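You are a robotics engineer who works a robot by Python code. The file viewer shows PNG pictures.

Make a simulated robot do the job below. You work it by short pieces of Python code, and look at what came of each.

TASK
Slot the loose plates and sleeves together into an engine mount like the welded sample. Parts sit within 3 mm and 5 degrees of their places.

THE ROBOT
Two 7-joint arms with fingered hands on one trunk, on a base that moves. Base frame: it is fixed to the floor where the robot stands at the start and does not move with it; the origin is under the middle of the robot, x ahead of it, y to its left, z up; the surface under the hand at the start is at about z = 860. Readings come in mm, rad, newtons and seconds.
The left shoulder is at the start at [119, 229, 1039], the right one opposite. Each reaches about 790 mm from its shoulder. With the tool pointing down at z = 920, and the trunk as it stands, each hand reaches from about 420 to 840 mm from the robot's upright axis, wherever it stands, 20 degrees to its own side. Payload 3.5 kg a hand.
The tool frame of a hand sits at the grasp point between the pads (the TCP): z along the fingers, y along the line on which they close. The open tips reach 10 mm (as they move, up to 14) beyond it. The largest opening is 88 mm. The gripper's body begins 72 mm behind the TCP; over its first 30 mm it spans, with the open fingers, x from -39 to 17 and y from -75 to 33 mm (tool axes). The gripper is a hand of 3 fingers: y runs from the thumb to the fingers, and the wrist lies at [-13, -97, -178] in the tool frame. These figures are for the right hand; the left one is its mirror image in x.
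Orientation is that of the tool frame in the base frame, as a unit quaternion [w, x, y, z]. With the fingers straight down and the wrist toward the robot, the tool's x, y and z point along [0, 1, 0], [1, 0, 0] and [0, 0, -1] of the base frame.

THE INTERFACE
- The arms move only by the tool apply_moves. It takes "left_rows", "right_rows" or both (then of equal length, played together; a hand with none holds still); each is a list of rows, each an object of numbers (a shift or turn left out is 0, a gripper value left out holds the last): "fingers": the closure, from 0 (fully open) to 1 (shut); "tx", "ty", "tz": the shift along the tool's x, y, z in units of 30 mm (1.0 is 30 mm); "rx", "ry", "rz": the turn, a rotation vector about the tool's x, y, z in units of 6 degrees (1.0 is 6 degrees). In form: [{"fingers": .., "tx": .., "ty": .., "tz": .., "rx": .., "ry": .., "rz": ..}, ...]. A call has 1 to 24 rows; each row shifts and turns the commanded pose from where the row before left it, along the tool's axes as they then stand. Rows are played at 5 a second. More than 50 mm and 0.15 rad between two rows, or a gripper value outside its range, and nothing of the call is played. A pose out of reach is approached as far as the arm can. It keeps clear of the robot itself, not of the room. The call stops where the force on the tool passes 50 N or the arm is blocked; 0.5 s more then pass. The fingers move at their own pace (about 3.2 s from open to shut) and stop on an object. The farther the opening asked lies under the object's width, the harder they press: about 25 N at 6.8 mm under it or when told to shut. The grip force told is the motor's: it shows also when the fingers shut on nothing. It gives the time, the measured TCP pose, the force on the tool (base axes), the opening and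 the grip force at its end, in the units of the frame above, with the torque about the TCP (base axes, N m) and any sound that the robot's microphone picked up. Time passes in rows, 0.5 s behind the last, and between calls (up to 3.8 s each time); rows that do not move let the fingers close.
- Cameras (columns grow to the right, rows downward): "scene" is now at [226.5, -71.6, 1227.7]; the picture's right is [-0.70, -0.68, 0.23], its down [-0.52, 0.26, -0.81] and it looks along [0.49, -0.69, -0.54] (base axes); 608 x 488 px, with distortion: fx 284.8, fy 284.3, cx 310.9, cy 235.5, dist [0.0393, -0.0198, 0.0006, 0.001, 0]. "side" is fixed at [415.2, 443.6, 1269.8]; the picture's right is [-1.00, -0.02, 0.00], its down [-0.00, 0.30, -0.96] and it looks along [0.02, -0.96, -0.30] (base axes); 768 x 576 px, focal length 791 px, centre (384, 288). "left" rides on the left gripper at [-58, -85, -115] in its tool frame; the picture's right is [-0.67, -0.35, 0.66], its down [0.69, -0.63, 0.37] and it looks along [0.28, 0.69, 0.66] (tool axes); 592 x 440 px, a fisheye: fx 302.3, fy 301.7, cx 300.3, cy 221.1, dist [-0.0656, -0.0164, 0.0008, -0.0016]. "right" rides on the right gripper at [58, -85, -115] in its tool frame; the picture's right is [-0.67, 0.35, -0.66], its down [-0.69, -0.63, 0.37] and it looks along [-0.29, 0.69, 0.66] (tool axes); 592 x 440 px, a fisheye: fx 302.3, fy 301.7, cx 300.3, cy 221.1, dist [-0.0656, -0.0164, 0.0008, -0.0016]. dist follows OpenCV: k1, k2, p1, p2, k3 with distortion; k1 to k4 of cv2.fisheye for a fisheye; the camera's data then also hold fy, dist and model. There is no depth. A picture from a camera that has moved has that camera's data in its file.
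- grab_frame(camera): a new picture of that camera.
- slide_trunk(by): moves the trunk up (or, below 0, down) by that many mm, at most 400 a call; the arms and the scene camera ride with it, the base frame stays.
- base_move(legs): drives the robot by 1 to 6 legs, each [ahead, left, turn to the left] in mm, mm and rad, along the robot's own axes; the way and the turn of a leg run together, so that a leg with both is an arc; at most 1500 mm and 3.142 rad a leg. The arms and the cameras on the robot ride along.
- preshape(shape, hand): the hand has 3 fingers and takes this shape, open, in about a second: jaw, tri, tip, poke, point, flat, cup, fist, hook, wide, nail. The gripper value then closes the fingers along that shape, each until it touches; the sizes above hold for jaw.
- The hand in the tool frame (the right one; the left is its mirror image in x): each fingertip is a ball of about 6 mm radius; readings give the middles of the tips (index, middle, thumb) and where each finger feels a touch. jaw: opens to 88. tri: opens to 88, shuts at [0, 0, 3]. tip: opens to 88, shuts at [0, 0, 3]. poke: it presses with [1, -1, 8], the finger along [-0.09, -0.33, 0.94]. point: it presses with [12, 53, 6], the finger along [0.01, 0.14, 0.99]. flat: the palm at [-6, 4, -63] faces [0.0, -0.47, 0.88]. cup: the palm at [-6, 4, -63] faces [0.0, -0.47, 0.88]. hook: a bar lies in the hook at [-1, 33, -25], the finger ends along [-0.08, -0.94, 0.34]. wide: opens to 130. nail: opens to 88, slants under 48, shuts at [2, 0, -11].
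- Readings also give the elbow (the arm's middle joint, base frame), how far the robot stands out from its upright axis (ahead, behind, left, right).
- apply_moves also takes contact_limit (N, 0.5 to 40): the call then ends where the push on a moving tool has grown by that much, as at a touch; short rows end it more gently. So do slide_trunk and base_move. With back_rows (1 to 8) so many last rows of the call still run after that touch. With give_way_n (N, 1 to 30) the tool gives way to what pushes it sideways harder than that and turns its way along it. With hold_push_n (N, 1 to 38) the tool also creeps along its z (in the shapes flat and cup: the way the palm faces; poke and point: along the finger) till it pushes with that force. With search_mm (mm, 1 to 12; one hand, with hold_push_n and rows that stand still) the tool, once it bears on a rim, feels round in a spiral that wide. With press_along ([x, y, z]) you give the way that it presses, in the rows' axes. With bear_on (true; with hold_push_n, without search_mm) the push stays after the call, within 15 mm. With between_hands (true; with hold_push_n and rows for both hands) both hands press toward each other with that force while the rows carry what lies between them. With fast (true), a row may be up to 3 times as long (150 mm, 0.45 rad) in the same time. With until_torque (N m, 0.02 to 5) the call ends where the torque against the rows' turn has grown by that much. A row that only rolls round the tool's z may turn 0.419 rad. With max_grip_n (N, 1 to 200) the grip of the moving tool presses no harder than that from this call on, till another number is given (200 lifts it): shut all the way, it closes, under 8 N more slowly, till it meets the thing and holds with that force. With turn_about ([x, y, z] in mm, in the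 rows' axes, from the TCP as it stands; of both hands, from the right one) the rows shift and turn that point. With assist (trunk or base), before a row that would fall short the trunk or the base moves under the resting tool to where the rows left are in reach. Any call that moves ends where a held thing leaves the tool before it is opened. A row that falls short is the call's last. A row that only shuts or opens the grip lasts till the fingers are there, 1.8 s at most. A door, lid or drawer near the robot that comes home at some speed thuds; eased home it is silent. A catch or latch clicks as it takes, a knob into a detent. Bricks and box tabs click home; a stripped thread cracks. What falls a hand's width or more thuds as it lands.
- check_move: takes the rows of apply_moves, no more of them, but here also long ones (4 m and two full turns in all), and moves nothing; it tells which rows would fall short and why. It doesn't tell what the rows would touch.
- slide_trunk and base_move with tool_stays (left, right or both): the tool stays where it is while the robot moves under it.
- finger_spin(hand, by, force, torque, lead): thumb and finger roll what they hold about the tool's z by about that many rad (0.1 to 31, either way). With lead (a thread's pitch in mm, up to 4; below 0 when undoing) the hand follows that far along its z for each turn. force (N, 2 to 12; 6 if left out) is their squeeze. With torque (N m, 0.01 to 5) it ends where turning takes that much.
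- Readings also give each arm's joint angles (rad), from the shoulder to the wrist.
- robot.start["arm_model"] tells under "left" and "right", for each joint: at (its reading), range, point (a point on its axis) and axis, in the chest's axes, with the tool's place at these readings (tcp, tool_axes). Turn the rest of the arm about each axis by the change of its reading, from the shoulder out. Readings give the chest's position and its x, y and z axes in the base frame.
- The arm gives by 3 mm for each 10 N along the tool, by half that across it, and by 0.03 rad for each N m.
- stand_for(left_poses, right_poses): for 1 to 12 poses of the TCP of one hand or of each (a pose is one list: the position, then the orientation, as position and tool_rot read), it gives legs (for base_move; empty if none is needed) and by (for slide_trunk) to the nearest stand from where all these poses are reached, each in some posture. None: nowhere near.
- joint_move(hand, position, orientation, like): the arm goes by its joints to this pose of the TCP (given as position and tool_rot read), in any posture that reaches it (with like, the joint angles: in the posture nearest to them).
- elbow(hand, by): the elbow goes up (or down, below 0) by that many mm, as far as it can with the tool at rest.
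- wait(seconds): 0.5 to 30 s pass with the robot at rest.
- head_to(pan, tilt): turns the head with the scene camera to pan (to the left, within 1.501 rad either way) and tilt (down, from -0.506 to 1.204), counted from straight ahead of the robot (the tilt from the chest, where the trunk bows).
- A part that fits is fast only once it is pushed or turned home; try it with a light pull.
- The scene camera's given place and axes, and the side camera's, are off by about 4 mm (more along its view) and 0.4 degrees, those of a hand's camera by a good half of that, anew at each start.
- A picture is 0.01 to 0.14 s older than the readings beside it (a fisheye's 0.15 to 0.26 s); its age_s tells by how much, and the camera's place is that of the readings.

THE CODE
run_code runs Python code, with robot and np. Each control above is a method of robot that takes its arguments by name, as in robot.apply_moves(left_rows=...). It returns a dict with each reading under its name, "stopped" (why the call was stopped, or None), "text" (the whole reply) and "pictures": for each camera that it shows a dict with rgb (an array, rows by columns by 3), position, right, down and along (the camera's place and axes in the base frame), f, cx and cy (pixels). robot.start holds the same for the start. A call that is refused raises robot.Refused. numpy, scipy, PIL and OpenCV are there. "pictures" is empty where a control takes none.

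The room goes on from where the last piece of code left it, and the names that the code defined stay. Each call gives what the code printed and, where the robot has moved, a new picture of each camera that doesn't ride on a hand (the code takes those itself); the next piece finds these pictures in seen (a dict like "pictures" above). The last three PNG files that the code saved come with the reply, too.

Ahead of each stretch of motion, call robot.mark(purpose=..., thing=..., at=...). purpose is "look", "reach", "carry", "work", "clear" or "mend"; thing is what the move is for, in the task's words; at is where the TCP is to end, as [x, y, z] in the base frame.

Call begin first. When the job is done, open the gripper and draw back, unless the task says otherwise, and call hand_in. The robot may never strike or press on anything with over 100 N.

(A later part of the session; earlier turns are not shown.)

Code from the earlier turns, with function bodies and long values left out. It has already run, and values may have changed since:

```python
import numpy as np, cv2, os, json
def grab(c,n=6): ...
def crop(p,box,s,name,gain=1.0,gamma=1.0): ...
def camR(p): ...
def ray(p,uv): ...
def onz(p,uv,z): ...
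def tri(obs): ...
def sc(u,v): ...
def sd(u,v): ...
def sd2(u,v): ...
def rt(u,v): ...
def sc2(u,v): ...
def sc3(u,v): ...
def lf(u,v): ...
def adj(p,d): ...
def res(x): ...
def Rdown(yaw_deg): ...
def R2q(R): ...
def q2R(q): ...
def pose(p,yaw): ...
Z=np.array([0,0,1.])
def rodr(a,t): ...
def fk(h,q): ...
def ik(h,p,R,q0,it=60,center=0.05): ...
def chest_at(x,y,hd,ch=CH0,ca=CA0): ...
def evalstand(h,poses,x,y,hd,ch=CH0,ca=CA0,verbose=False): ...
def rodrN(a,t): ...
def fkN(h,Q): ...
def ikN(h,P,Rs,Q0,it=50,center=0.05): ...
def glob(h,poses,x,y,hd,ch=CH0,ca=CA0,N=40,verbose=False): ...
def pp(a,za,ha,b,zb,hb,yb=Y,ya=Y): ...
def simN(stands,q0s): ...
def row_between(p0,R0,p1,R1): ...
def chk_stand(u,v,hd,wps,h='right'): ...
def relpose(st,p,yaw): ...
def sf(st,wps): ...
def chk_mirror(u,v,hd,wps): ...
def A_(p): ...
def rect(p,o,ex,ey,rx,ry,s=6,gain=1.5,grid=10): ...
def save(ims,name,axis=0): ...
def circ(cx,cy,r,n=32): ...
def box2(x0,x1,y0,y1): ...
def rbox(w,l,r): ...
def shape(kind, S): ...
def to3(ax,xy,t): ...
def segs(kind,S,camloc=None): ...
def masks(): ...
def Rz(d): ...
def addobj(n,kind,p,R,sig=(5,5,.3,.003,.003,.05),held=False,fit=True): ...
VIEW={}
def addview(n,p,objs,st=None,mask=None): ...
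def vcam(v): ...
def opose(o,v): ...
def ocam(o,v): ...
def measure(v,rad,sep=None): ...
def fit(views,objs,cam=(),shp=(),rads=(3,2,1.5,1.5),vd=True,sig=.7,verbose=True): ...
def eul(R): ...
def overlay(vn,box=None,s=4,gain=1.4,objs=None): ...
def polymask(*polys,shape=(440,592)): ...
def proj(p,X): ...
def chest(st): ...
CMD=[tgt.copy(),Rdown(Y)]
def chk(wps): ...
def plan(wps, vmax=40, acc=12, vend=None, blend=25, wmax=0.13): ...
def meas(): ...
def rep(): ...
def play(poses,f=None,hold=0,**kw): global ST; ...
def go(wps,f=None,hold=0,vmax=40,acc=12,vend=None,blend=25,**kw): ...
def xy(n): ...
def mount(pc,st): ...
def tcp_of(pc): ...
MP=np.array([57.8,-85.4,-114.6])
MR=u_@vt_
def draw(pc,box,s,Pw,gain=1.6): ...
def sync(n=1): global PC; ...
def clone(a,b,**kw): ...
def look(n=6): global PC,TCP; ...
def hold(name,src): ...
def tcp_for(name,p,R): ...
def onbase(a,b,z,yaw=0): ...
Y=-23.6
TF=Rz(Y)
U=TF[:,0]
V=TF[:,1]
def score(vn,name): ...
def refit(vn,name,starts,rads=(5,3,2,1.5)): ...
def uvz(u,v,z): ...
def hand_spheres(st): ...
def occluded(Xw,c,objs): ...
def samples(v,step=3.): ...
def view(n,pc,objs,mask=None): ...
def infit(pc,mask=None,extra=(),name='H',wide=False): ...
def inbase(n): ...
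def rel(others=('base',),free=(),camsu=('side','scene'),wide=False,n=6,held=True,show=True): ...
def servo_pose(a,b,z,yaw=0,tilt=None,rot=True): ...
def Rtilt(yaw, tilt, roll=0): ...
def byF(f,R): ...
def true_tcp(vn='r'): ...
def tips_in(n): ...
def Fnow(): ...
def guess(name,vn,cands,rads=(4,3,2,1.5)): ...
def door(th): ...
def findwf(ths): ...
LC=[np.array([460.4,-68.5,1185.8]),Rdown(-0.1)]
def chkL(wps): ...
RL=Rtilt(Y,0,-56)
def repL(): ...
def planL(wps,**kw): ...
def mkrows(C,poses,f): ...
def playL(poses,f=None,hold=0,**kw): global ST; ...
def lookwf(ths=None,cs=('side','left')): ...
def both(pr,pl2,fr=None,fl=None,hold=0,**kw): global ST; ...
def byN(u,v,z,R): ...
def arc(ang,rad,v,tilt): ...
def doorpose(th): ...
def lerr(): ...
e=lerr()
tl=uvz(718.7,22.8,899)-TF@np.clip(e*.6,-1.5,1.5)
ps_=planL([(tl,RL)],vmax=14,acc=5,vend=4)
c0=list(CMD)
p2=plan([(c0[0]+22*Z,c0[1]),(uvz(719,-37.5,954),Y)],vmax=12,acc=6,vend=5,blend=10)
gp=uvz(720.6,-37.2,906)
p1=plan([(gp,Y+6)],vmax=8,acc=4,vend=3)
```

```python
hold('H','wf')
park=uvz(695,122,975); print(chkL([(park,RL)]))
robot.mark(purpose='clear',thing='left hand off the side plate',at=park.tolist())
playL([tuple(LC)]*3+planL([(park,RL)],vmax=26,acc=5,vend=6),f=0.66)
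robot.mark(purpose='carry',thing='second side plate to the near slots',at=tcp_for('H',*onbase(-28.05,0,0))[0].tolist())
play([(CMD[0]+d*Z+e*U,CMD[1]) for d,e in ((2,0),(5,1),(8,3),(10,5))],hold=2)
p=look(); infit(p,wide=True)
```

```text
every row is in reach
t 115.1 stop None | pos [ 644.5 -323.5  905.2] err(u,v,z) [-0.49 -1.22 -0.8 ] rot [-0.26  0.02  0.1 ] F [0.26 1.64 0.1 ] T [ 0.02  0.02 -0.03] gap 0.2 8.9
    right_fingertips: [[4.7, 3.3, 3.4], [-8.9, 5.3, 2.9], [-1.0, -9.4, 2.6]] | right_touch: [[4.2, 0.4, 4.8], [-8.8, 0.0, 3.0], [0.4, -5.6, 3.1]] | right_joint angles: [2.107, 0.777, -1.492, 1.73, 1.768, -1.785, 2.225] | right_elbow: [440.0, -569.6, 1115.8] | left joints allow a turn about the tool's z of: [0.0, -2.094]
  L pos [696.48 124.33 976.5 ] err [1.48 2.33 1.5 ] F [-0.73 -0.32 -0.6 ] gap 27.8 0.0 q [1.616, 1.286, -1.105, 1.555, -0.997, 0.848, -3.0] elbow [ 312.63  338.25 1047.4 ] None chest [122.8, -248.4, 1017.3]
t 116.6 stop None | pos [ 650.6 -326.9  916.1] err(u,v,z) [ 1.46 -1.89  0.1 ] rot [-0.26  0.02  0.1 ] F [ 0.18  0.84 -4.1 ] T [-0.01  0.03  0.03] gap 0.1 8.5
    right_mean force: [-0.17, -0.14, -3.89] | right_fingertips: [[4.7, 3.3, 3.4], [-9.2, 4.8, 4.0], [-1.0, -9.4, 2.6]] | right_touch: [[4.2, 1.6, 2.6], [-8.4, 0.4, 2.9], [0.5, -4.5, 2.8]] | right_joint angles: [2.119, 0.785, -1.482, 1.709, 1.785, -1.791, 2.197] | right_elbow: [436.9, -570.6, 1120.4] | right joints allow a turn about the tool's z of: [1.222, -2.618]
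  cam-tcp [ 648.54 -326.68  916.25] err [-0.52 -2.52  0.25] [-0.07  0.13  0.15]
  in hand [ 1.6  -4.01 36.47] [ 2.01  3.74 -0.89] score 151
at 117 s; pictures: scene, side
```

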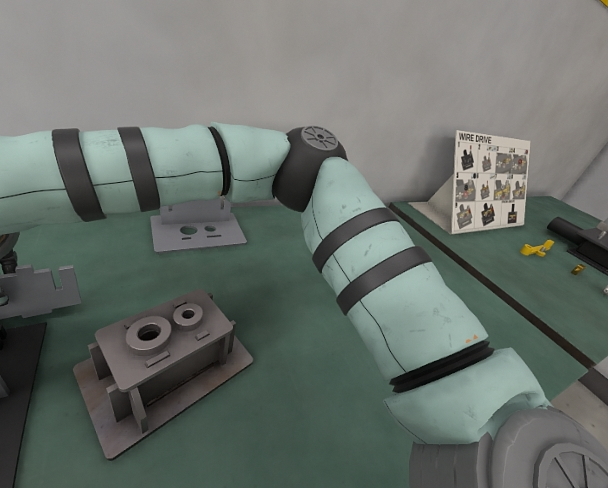

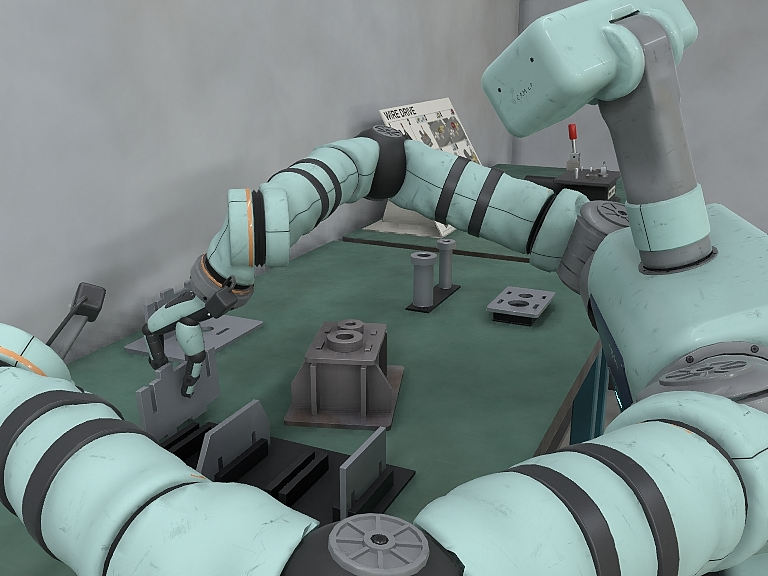

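```python
pt,Rt=tcp_for('H',*onbase(-28.05,0,0)); print(pt@TF)
go([((CMD[0]*.6+pt*.4)*[1,1,0]+930*Z,Rt),(pt+21*Z-10*U+15*V,Rt),(pt+12*Z,Rt)],vmax=24,acc=4,vend=3,blend=40,hold=2)
rel(others=('base','wA'),wide=True)
```

```text
[ 866.4  -281.    902.95]
t 121.3 stop None | pos [ 683.9 -604.6  915.5] err(u,v,z) [2.35 0.77 0.55] rot [ 0.16  0.02 -0.05] F [-0.18 -0.08 -4.3 ] T [-0.01  0.01  0.02] gap 0.0 8.1
    right_mean force: [-0.18, 0.1, -3.57] | right_fingertips: [[5.9, 4.5, 3.3], [-9.6, 4.8, 3.2], [0.8, -9.4, 2.5]] | right_touch: [[6.2, 0.2, 3.7], [-9.7, 1.8, 3.3], [1.2, -5.6, 3.2]] | right_joint angles: [1.864, 1.379, -1.393, 1.73, 1.566, -1.491, 1.614] | right_elbow: [334.7, -724.6, 1093.0] | right joints allow a turn about the tool's z of: [1.571, -2.269]
  cam-tcp [ 682.1  -604.27  915.39] err [0.57 0.35 0.44] [ 0.02 -0.05 -0.1 ]
  in hand [ 1.18 -4.56 36.72] [0.21 4.57 0.58] score 115
  hand cam only Hw [-29.19   0.25  13.33] [-1.72  1.    1.32]
  all cams      Hw [-29.22   0.59  13.46] [-1.47  0.89  1.53]
  view d [ 1.08 -0.18 -1.47] [ 0.08  0.27 -0.05]
at 121 s; pictures: scene, side, a.png, b.png
```

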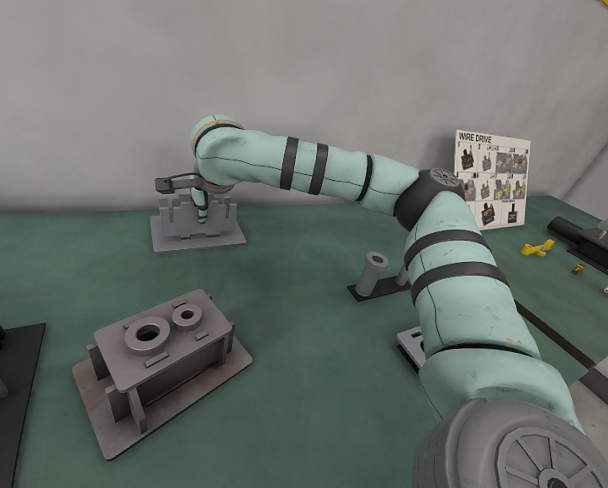

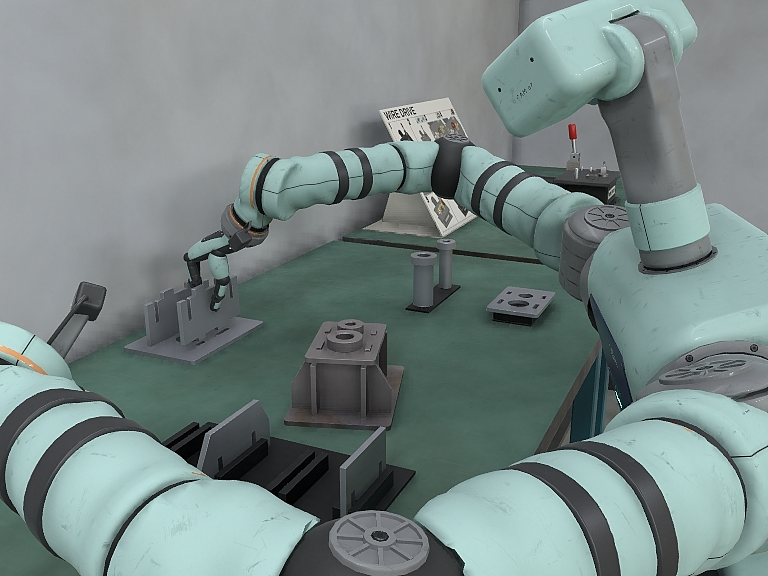

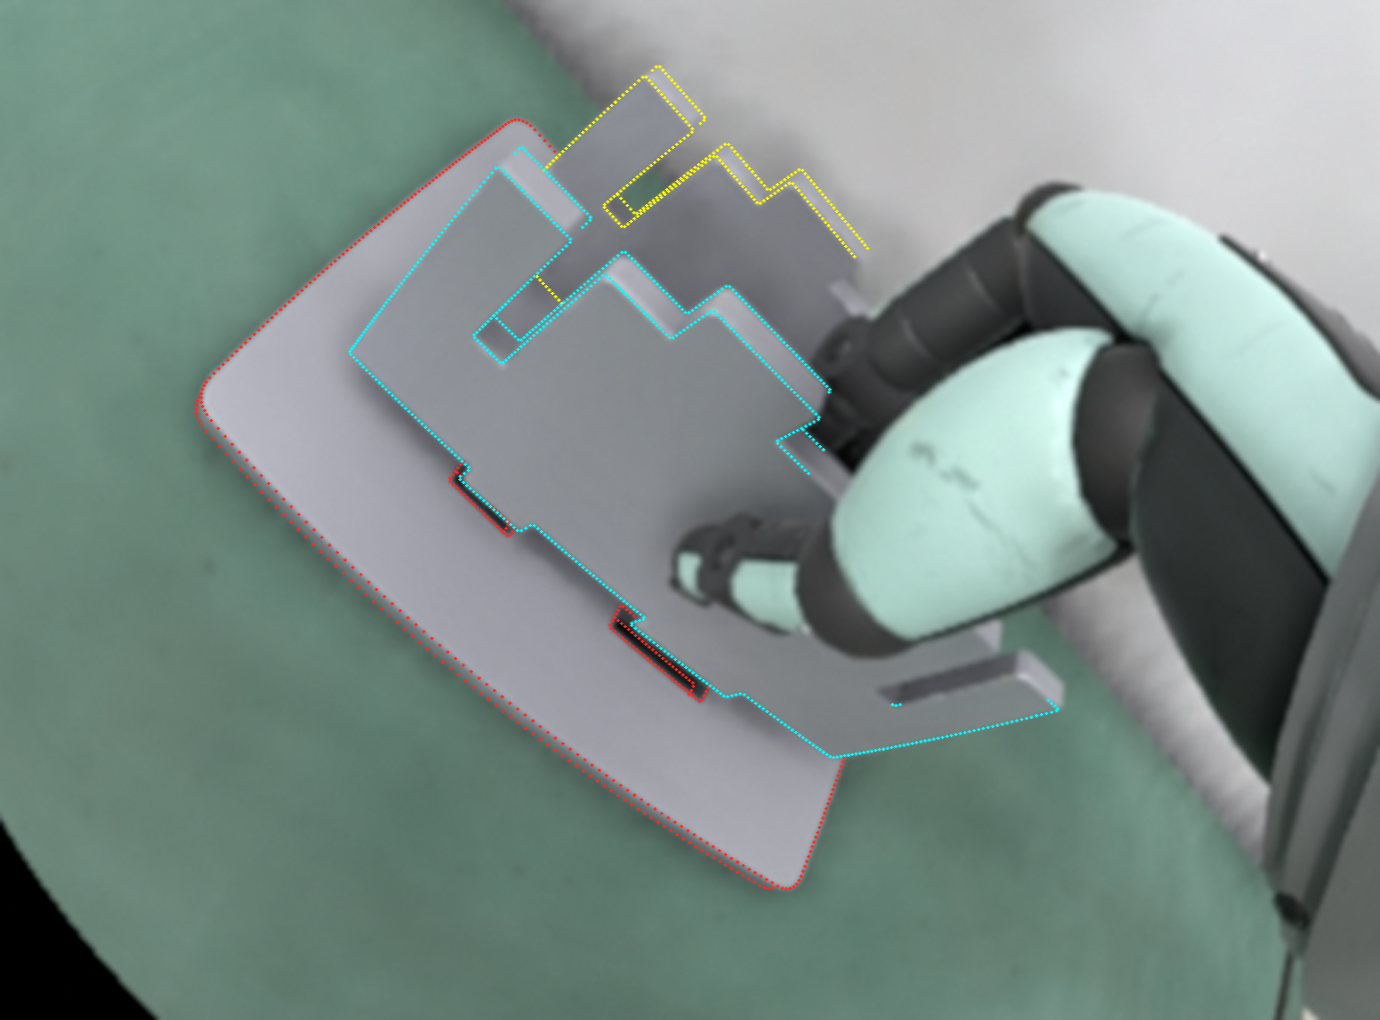

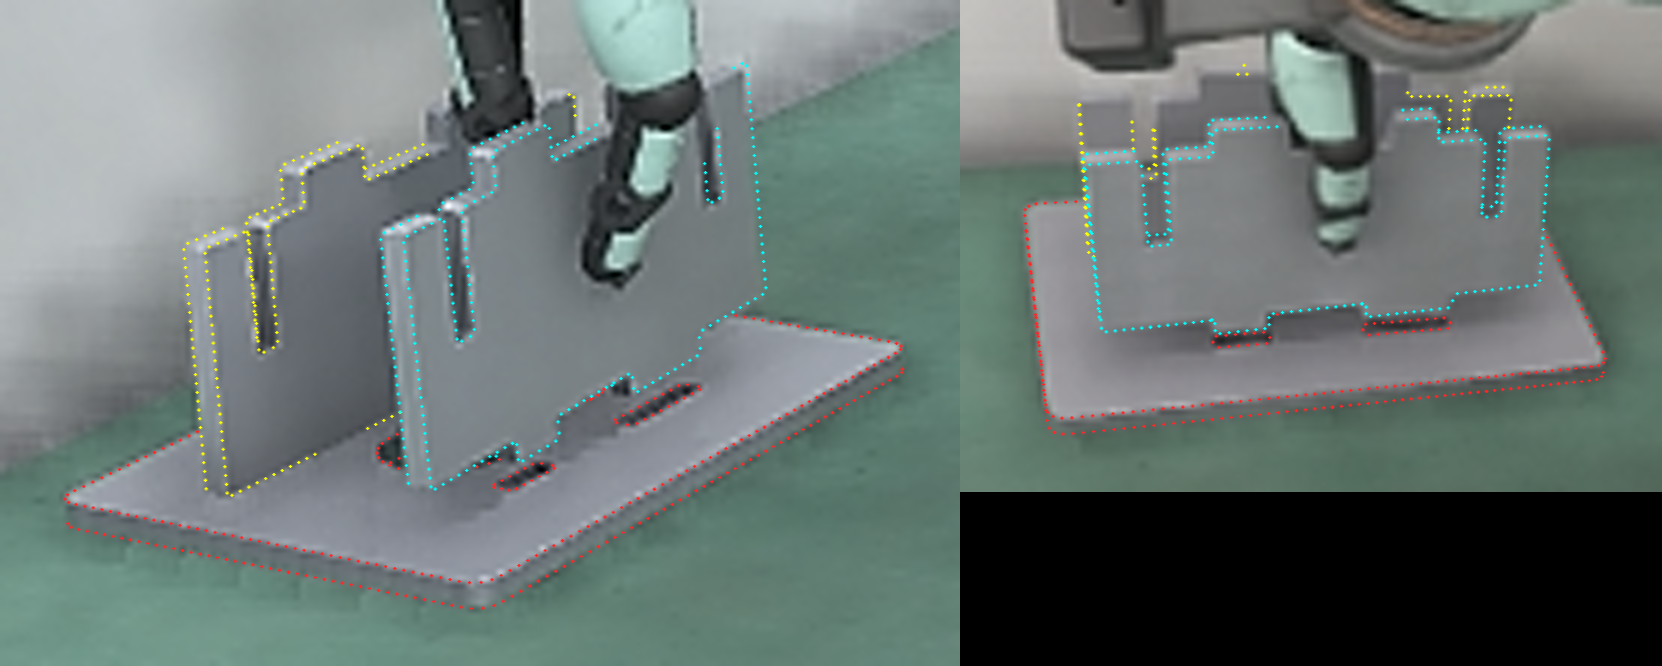

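```python
import inspect
print(CMD)
rel(others=('base','wA'))
```

```text
[array([ 681.44, -604.36,  914.95]), array([[ 0.39,  0.92,  0.05],
       [ 0.92, -0.38, -0.06],
       [-0.04,  0.06, -1.  ]])]
  cam-tcp [ 682.1  -604.27  915.39] err [0.57 0.35 0.44] [ 0.02 -0.05 -0.1 ]
  in hand [ 1.17 -4.58 36.69] [0.18 4.56 0.57] score 113
  hand cam only Hw [-29.19   0.24  13.35] [-1.74  0.98  1.31]
  all cams      Hw [-29.23   0.61  13.48] [-1.47  0.87  1.53]
  view d [ 1.08 -0.18 -1.45] [ 0.08  0.28 -0.05]
at 121 s; pictures: a.png, b.png
```

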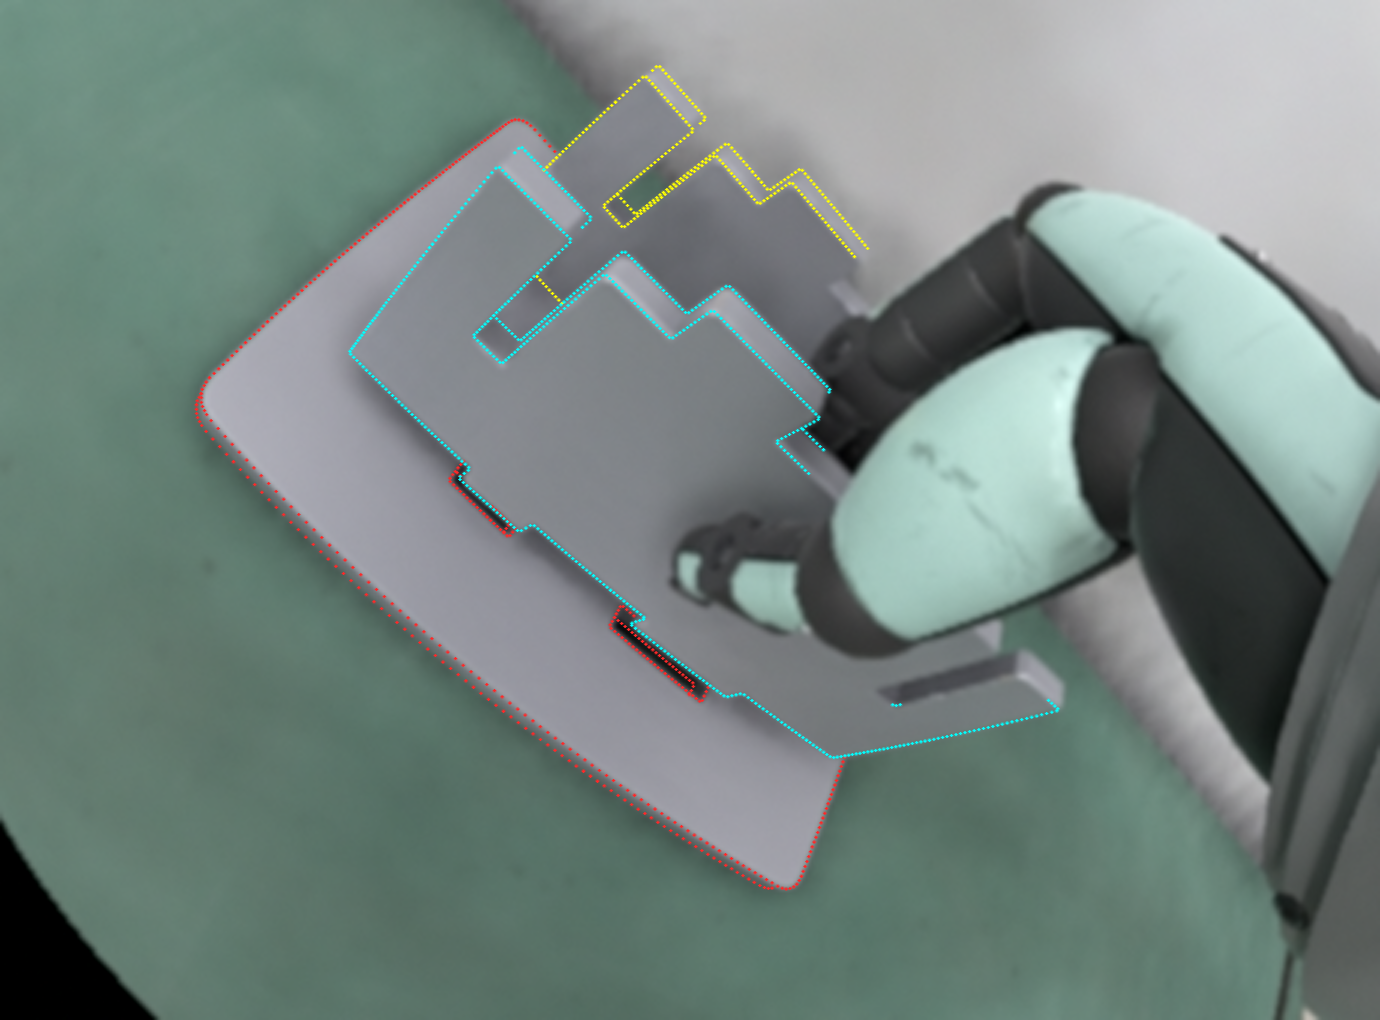

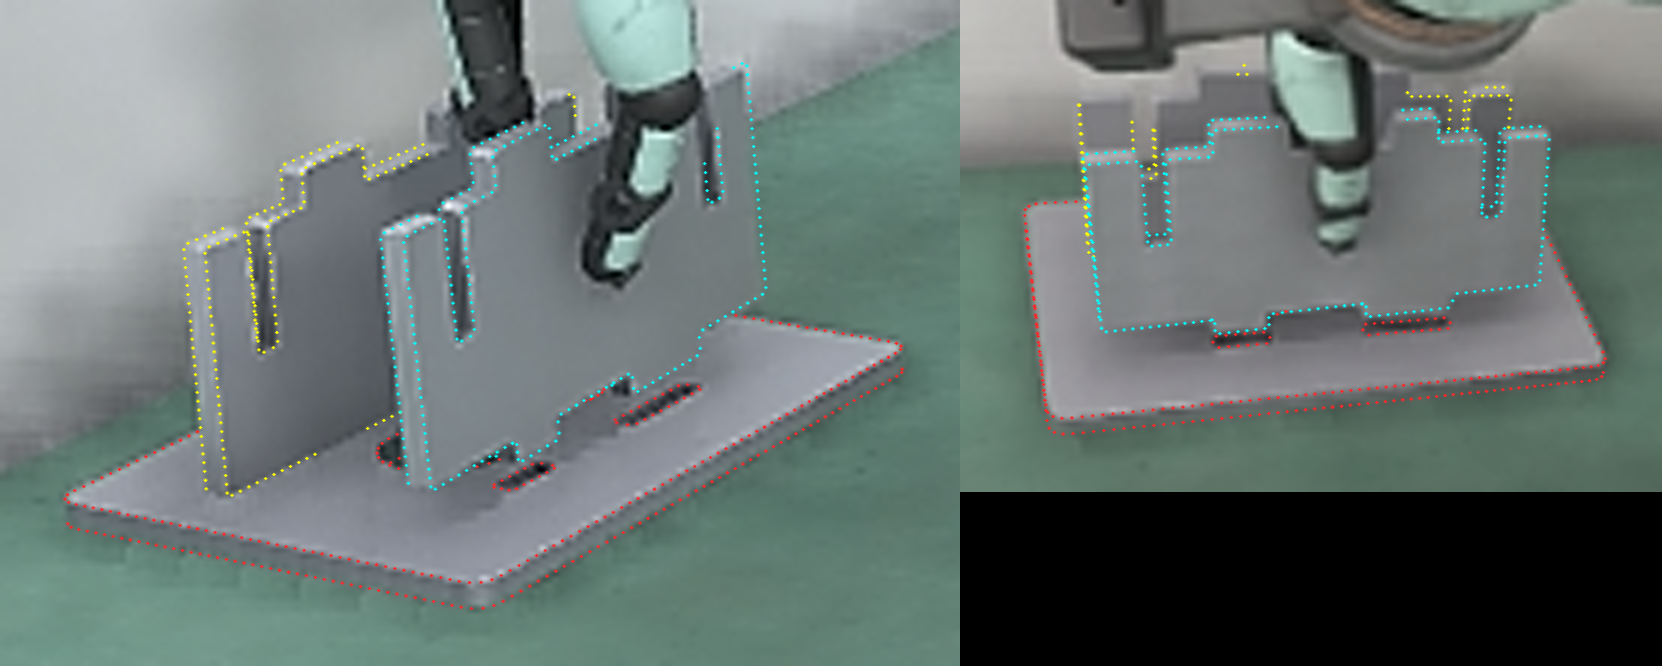

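```python
ps=servo_pose(-28.05,0,8.2)
robot.mark(purpose='carry',thing='second side plate',at=[float(x) for x in servo_pose(-28.05,0,0)[0]])
go([ps],vmax=6,acc=2,vend=1.5,hold=3); rel(others=('base','wA'))
```

```text
t 122.6 stop None | pos [ 681.4 -606.8  910.3] err(u,v,z) [ 0.31 -0.64  0.61] rot [0.09 0.24 0.31] F [ 0.02  0.45 -3.8 ] T [-0.03  0.02 -0.03] gap 0.0 8.1
    right_mean force: [-0.22, -0.17, -3.83] | right_fingertips: [[5.9, 4.5, 3.3], [-9.6, 4.8, 3.2], [0.8, -9.4, 2.5]] | right_touch: [[5.1, -0.9, 4.0], [-10.6, 0.7, 3.3], [1.3, -6.2, 3.1]] | right_joint angles: [1.845, 1.393, -1.391, 1.745, 1.536, -1.463, 1.649] | right_elbow: [330.0, -726.6, 1088.5] | right joints allow a turn about the tool's z of: [1.571, -2.269]
  cam-tcp [ 681.73 -607.03  911.85] err [ 0.71 -0.71  2.16] [0.11 0.24 0.2 ]
  in hand [ 2.28 -4.85 36.43] [1.66 4.6  1.24] score 113
  hand cam only Hw [-28.58   0.25   8.59] [1.3  0.58 0.85]
  all cams      Hw [-28.34   0.07   8.19] [1.06 0.83 0.69]
  view d [-0.31  0.06 -0.87] [0.11 0.29 0.01]
at 123 s; pictures: scene, side, a.png, b.png
```

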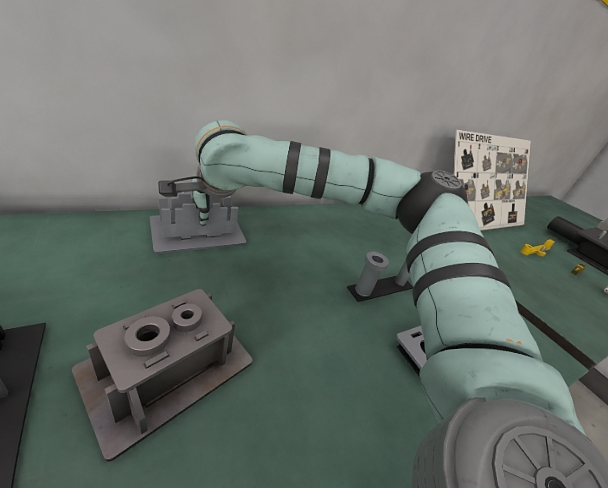

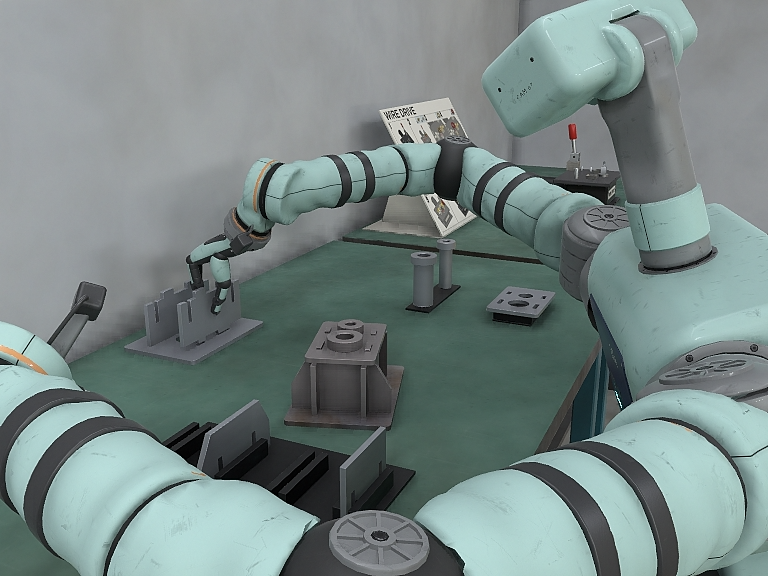

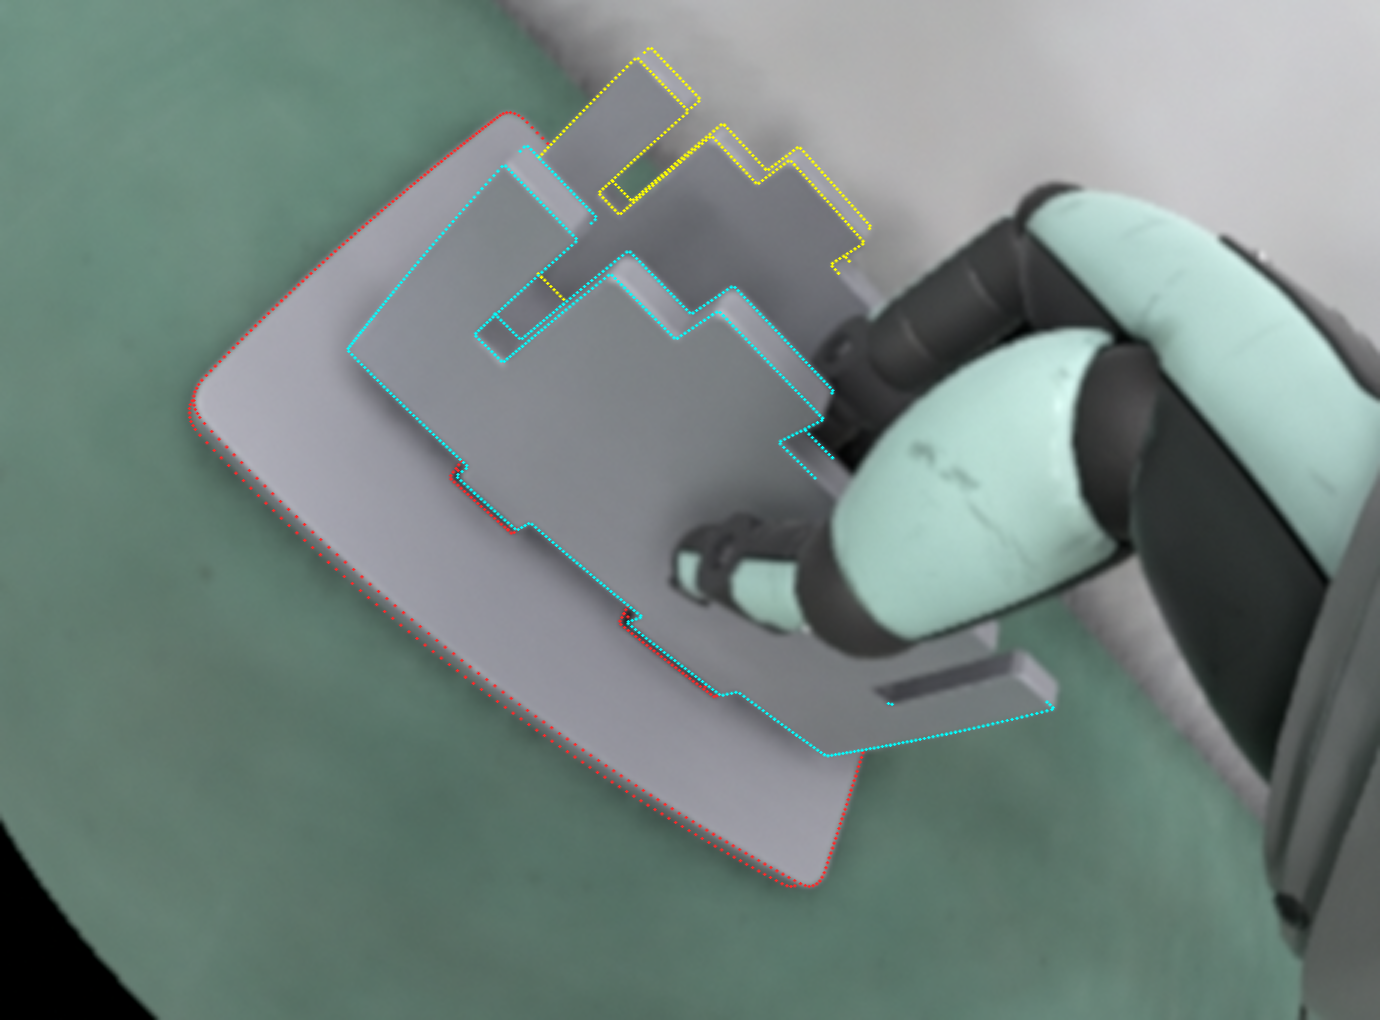

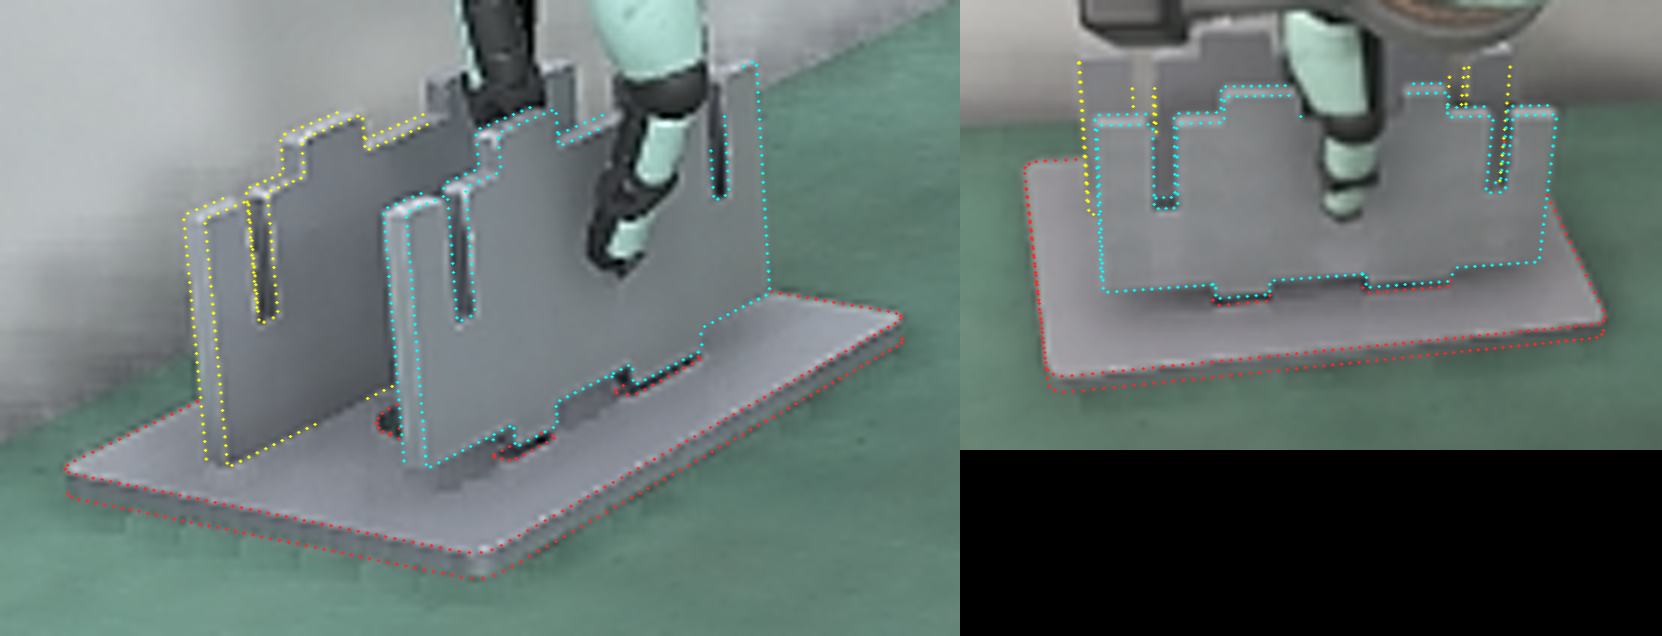

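```python
play([servo_pose(-27.95,0,z) for z in (8,7.2,6.2,5.2,4.2,3.4)],hold=2); rel(others=('base','wA'))
```

```text
t 124.3 stop None | pos [ 680.6 -607.1  906.4] err(u,v,z) [-0.11 -1.82  1.41] rot [-0.08 -0.02 -0.07] F [ 1.18 -1.45 -4.5 ] T [-0.    0.01  0.02] gap 0.0 7.2
    right_mean force: [-0.25, 0.08, -3.41] | right_fingertips: [[5.9, 4.5, 3.3], [-9.6, 4.8, 3.2], [0.8, -9.4, 2.5]] | right_touch: [[4.8, 0.6, 4.1], [-9.9, 0.8, 3.2], [2.1, -5.2, 2.7]] | right_joint angles: [1.841, 1.384, -1.401, 1.763, 1.503, -1.487, 1.696] | right_elbow: [334.2, -728.6, 1087.1] | right joints allow a turn about the tool's z of: [1.571, -2.269]
  cam-tcp [ 681.   -606.24  906.51] err [-0.09 -0.87  1.52] [ 0.07  0.04 -0.14]
  in hand [ 2.56 -4.69 36.33] [2.1  4.36 1.43] score 104
  hand cam only Hw [-28.29  -0.05   3.61] [ 0.52 -0.74  0.03]
  all cams      Hw [-28.11  -0.19   3.3 ] [ 0.41 -0.54 -0.07]
  view d [ 0.09 -0.06 -0.71] [0.09 0.24 0.07]
at 124 s; pictures: scene, side, a.png, b.png
```

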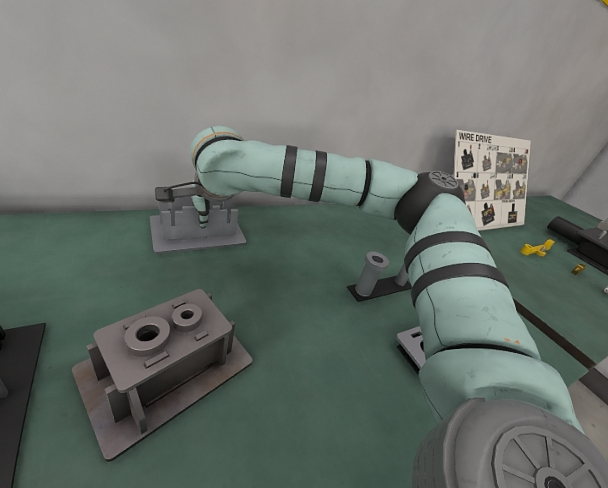

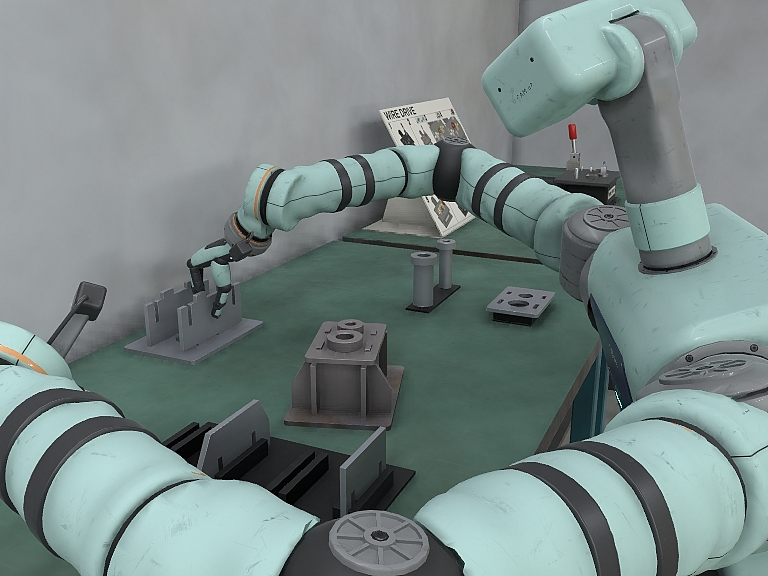

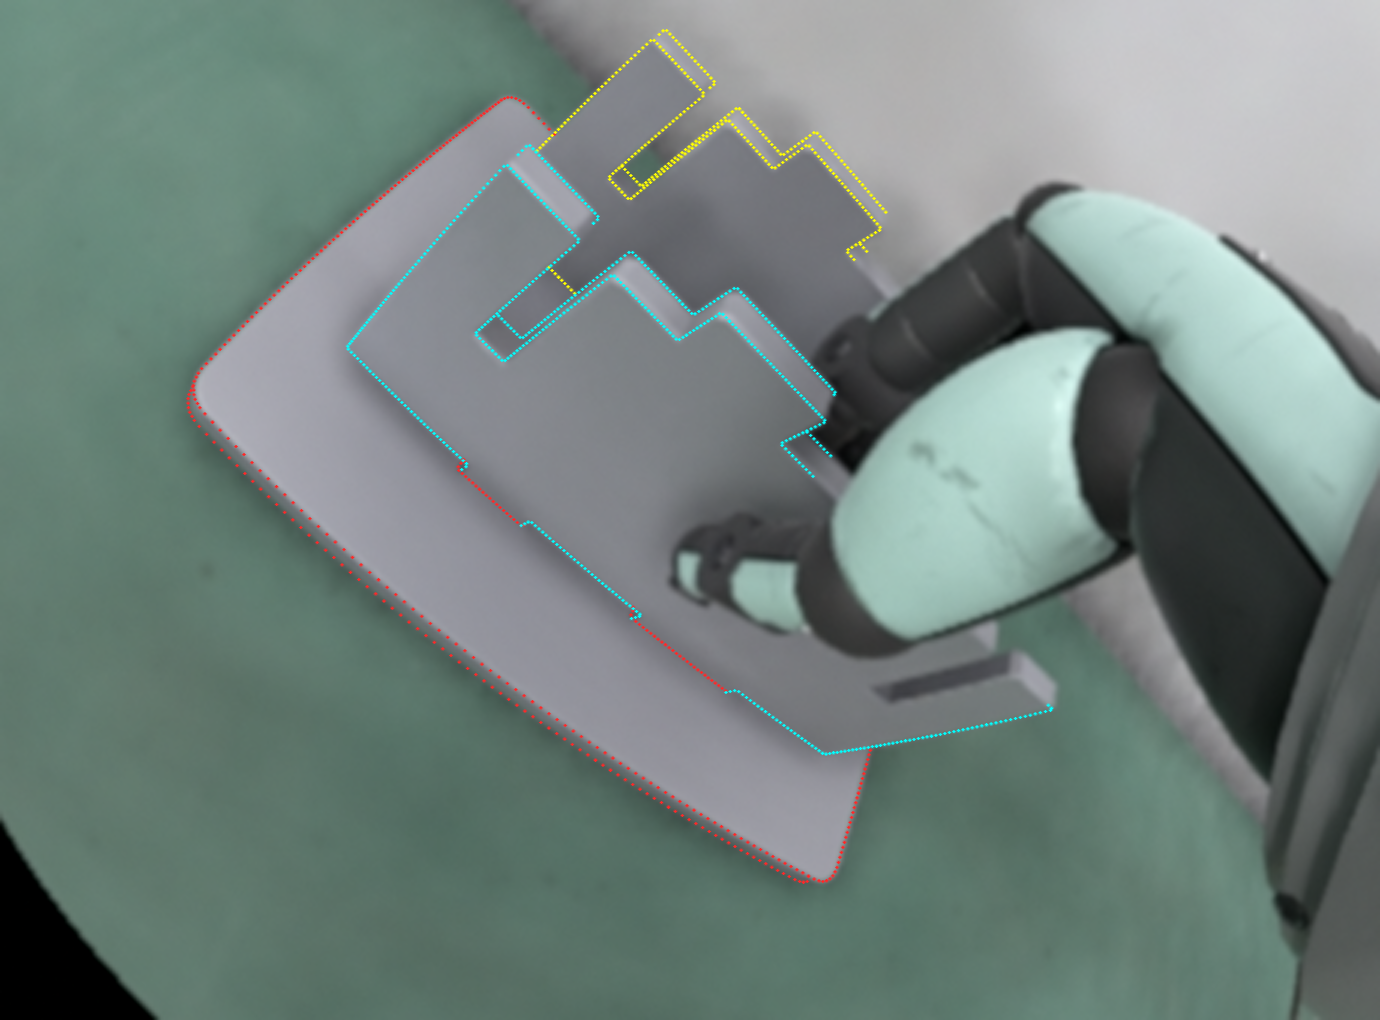

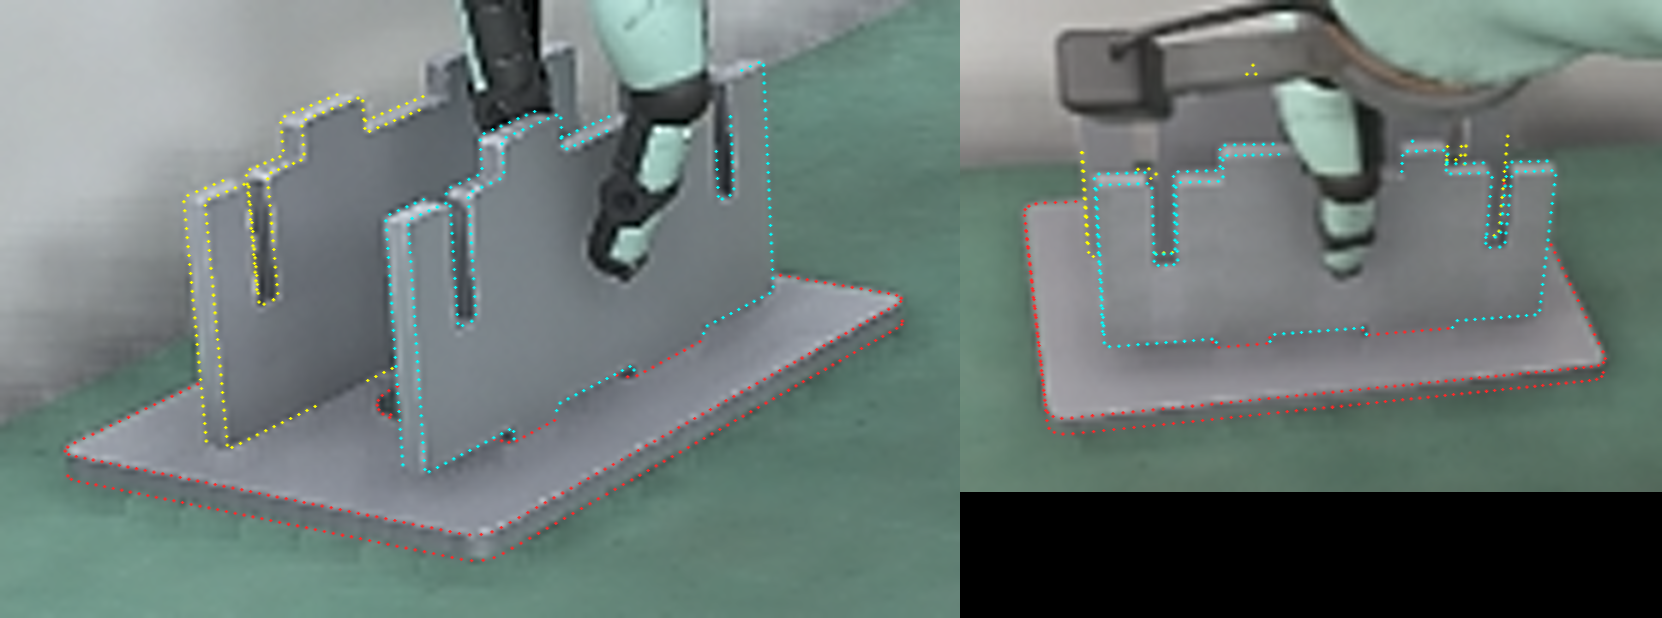

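```python
ps=[servo_pose(-28.05,-0.1,z) for z in (2.3,1.2,0.2,-0.6,-1.4,-2.0)]
robot.mark(purpose='work',thing='second side plate',at=[float(x) for x in ps[-1][0]])
play(ps,hold=2); rel(others=('base','wA'))
```

```text
t 126.0 stop None | pos [ 681.9 -605.5  902.4] err(u,v,z) [ 0.02 -0.18  2.71] rot [ 0.05 -0.37 -0.16] F [ 0.66 -1.02  1.9 ] T [ 0.01 -0.06 -0.03] gap 0.0 8.1
    right_mean force: [-0.26, -0.8, 0.46] | right_fingertips: [[6.1, 2.9, 3.9], [-9.1, 5.3, 3.0], [0.1, -10.2, 2.4]] | right_touch: [[6.2, 0.1, 3.8], [-9.3, 0.4, 3.1], [-0.5, -6.1, 3.1]] | right_joint angles: [1.838, 1.374, -1.405, 1.756, 1.501, -1.492, 1.698] | right_elbow: [334.9, -725.6, 1088.3] | right joints allow a turn about the tool's z of: [1.571, -2.269]
  cam-tcp [ 682.2  -606.21  902.11] err [ 0.58 -0.71  2.42] [-0.1  -0.35 -0.22]
  in hand [ 2.75 -4.41 35.47] [2.5  4.52 1.92] score 83
  hand cam only Hw [-26.1    0.84   0.41] [ 0.13 -0.22  0.39]
  all cams      Hw [-27.03   1.05   0.73] [0.85 0.01 1.13]
  view d [ 0.46 -1.29  0.04] [0.16 0.35 0.05]
at 126 s; pictures: scene, side, a.png, b.png
```

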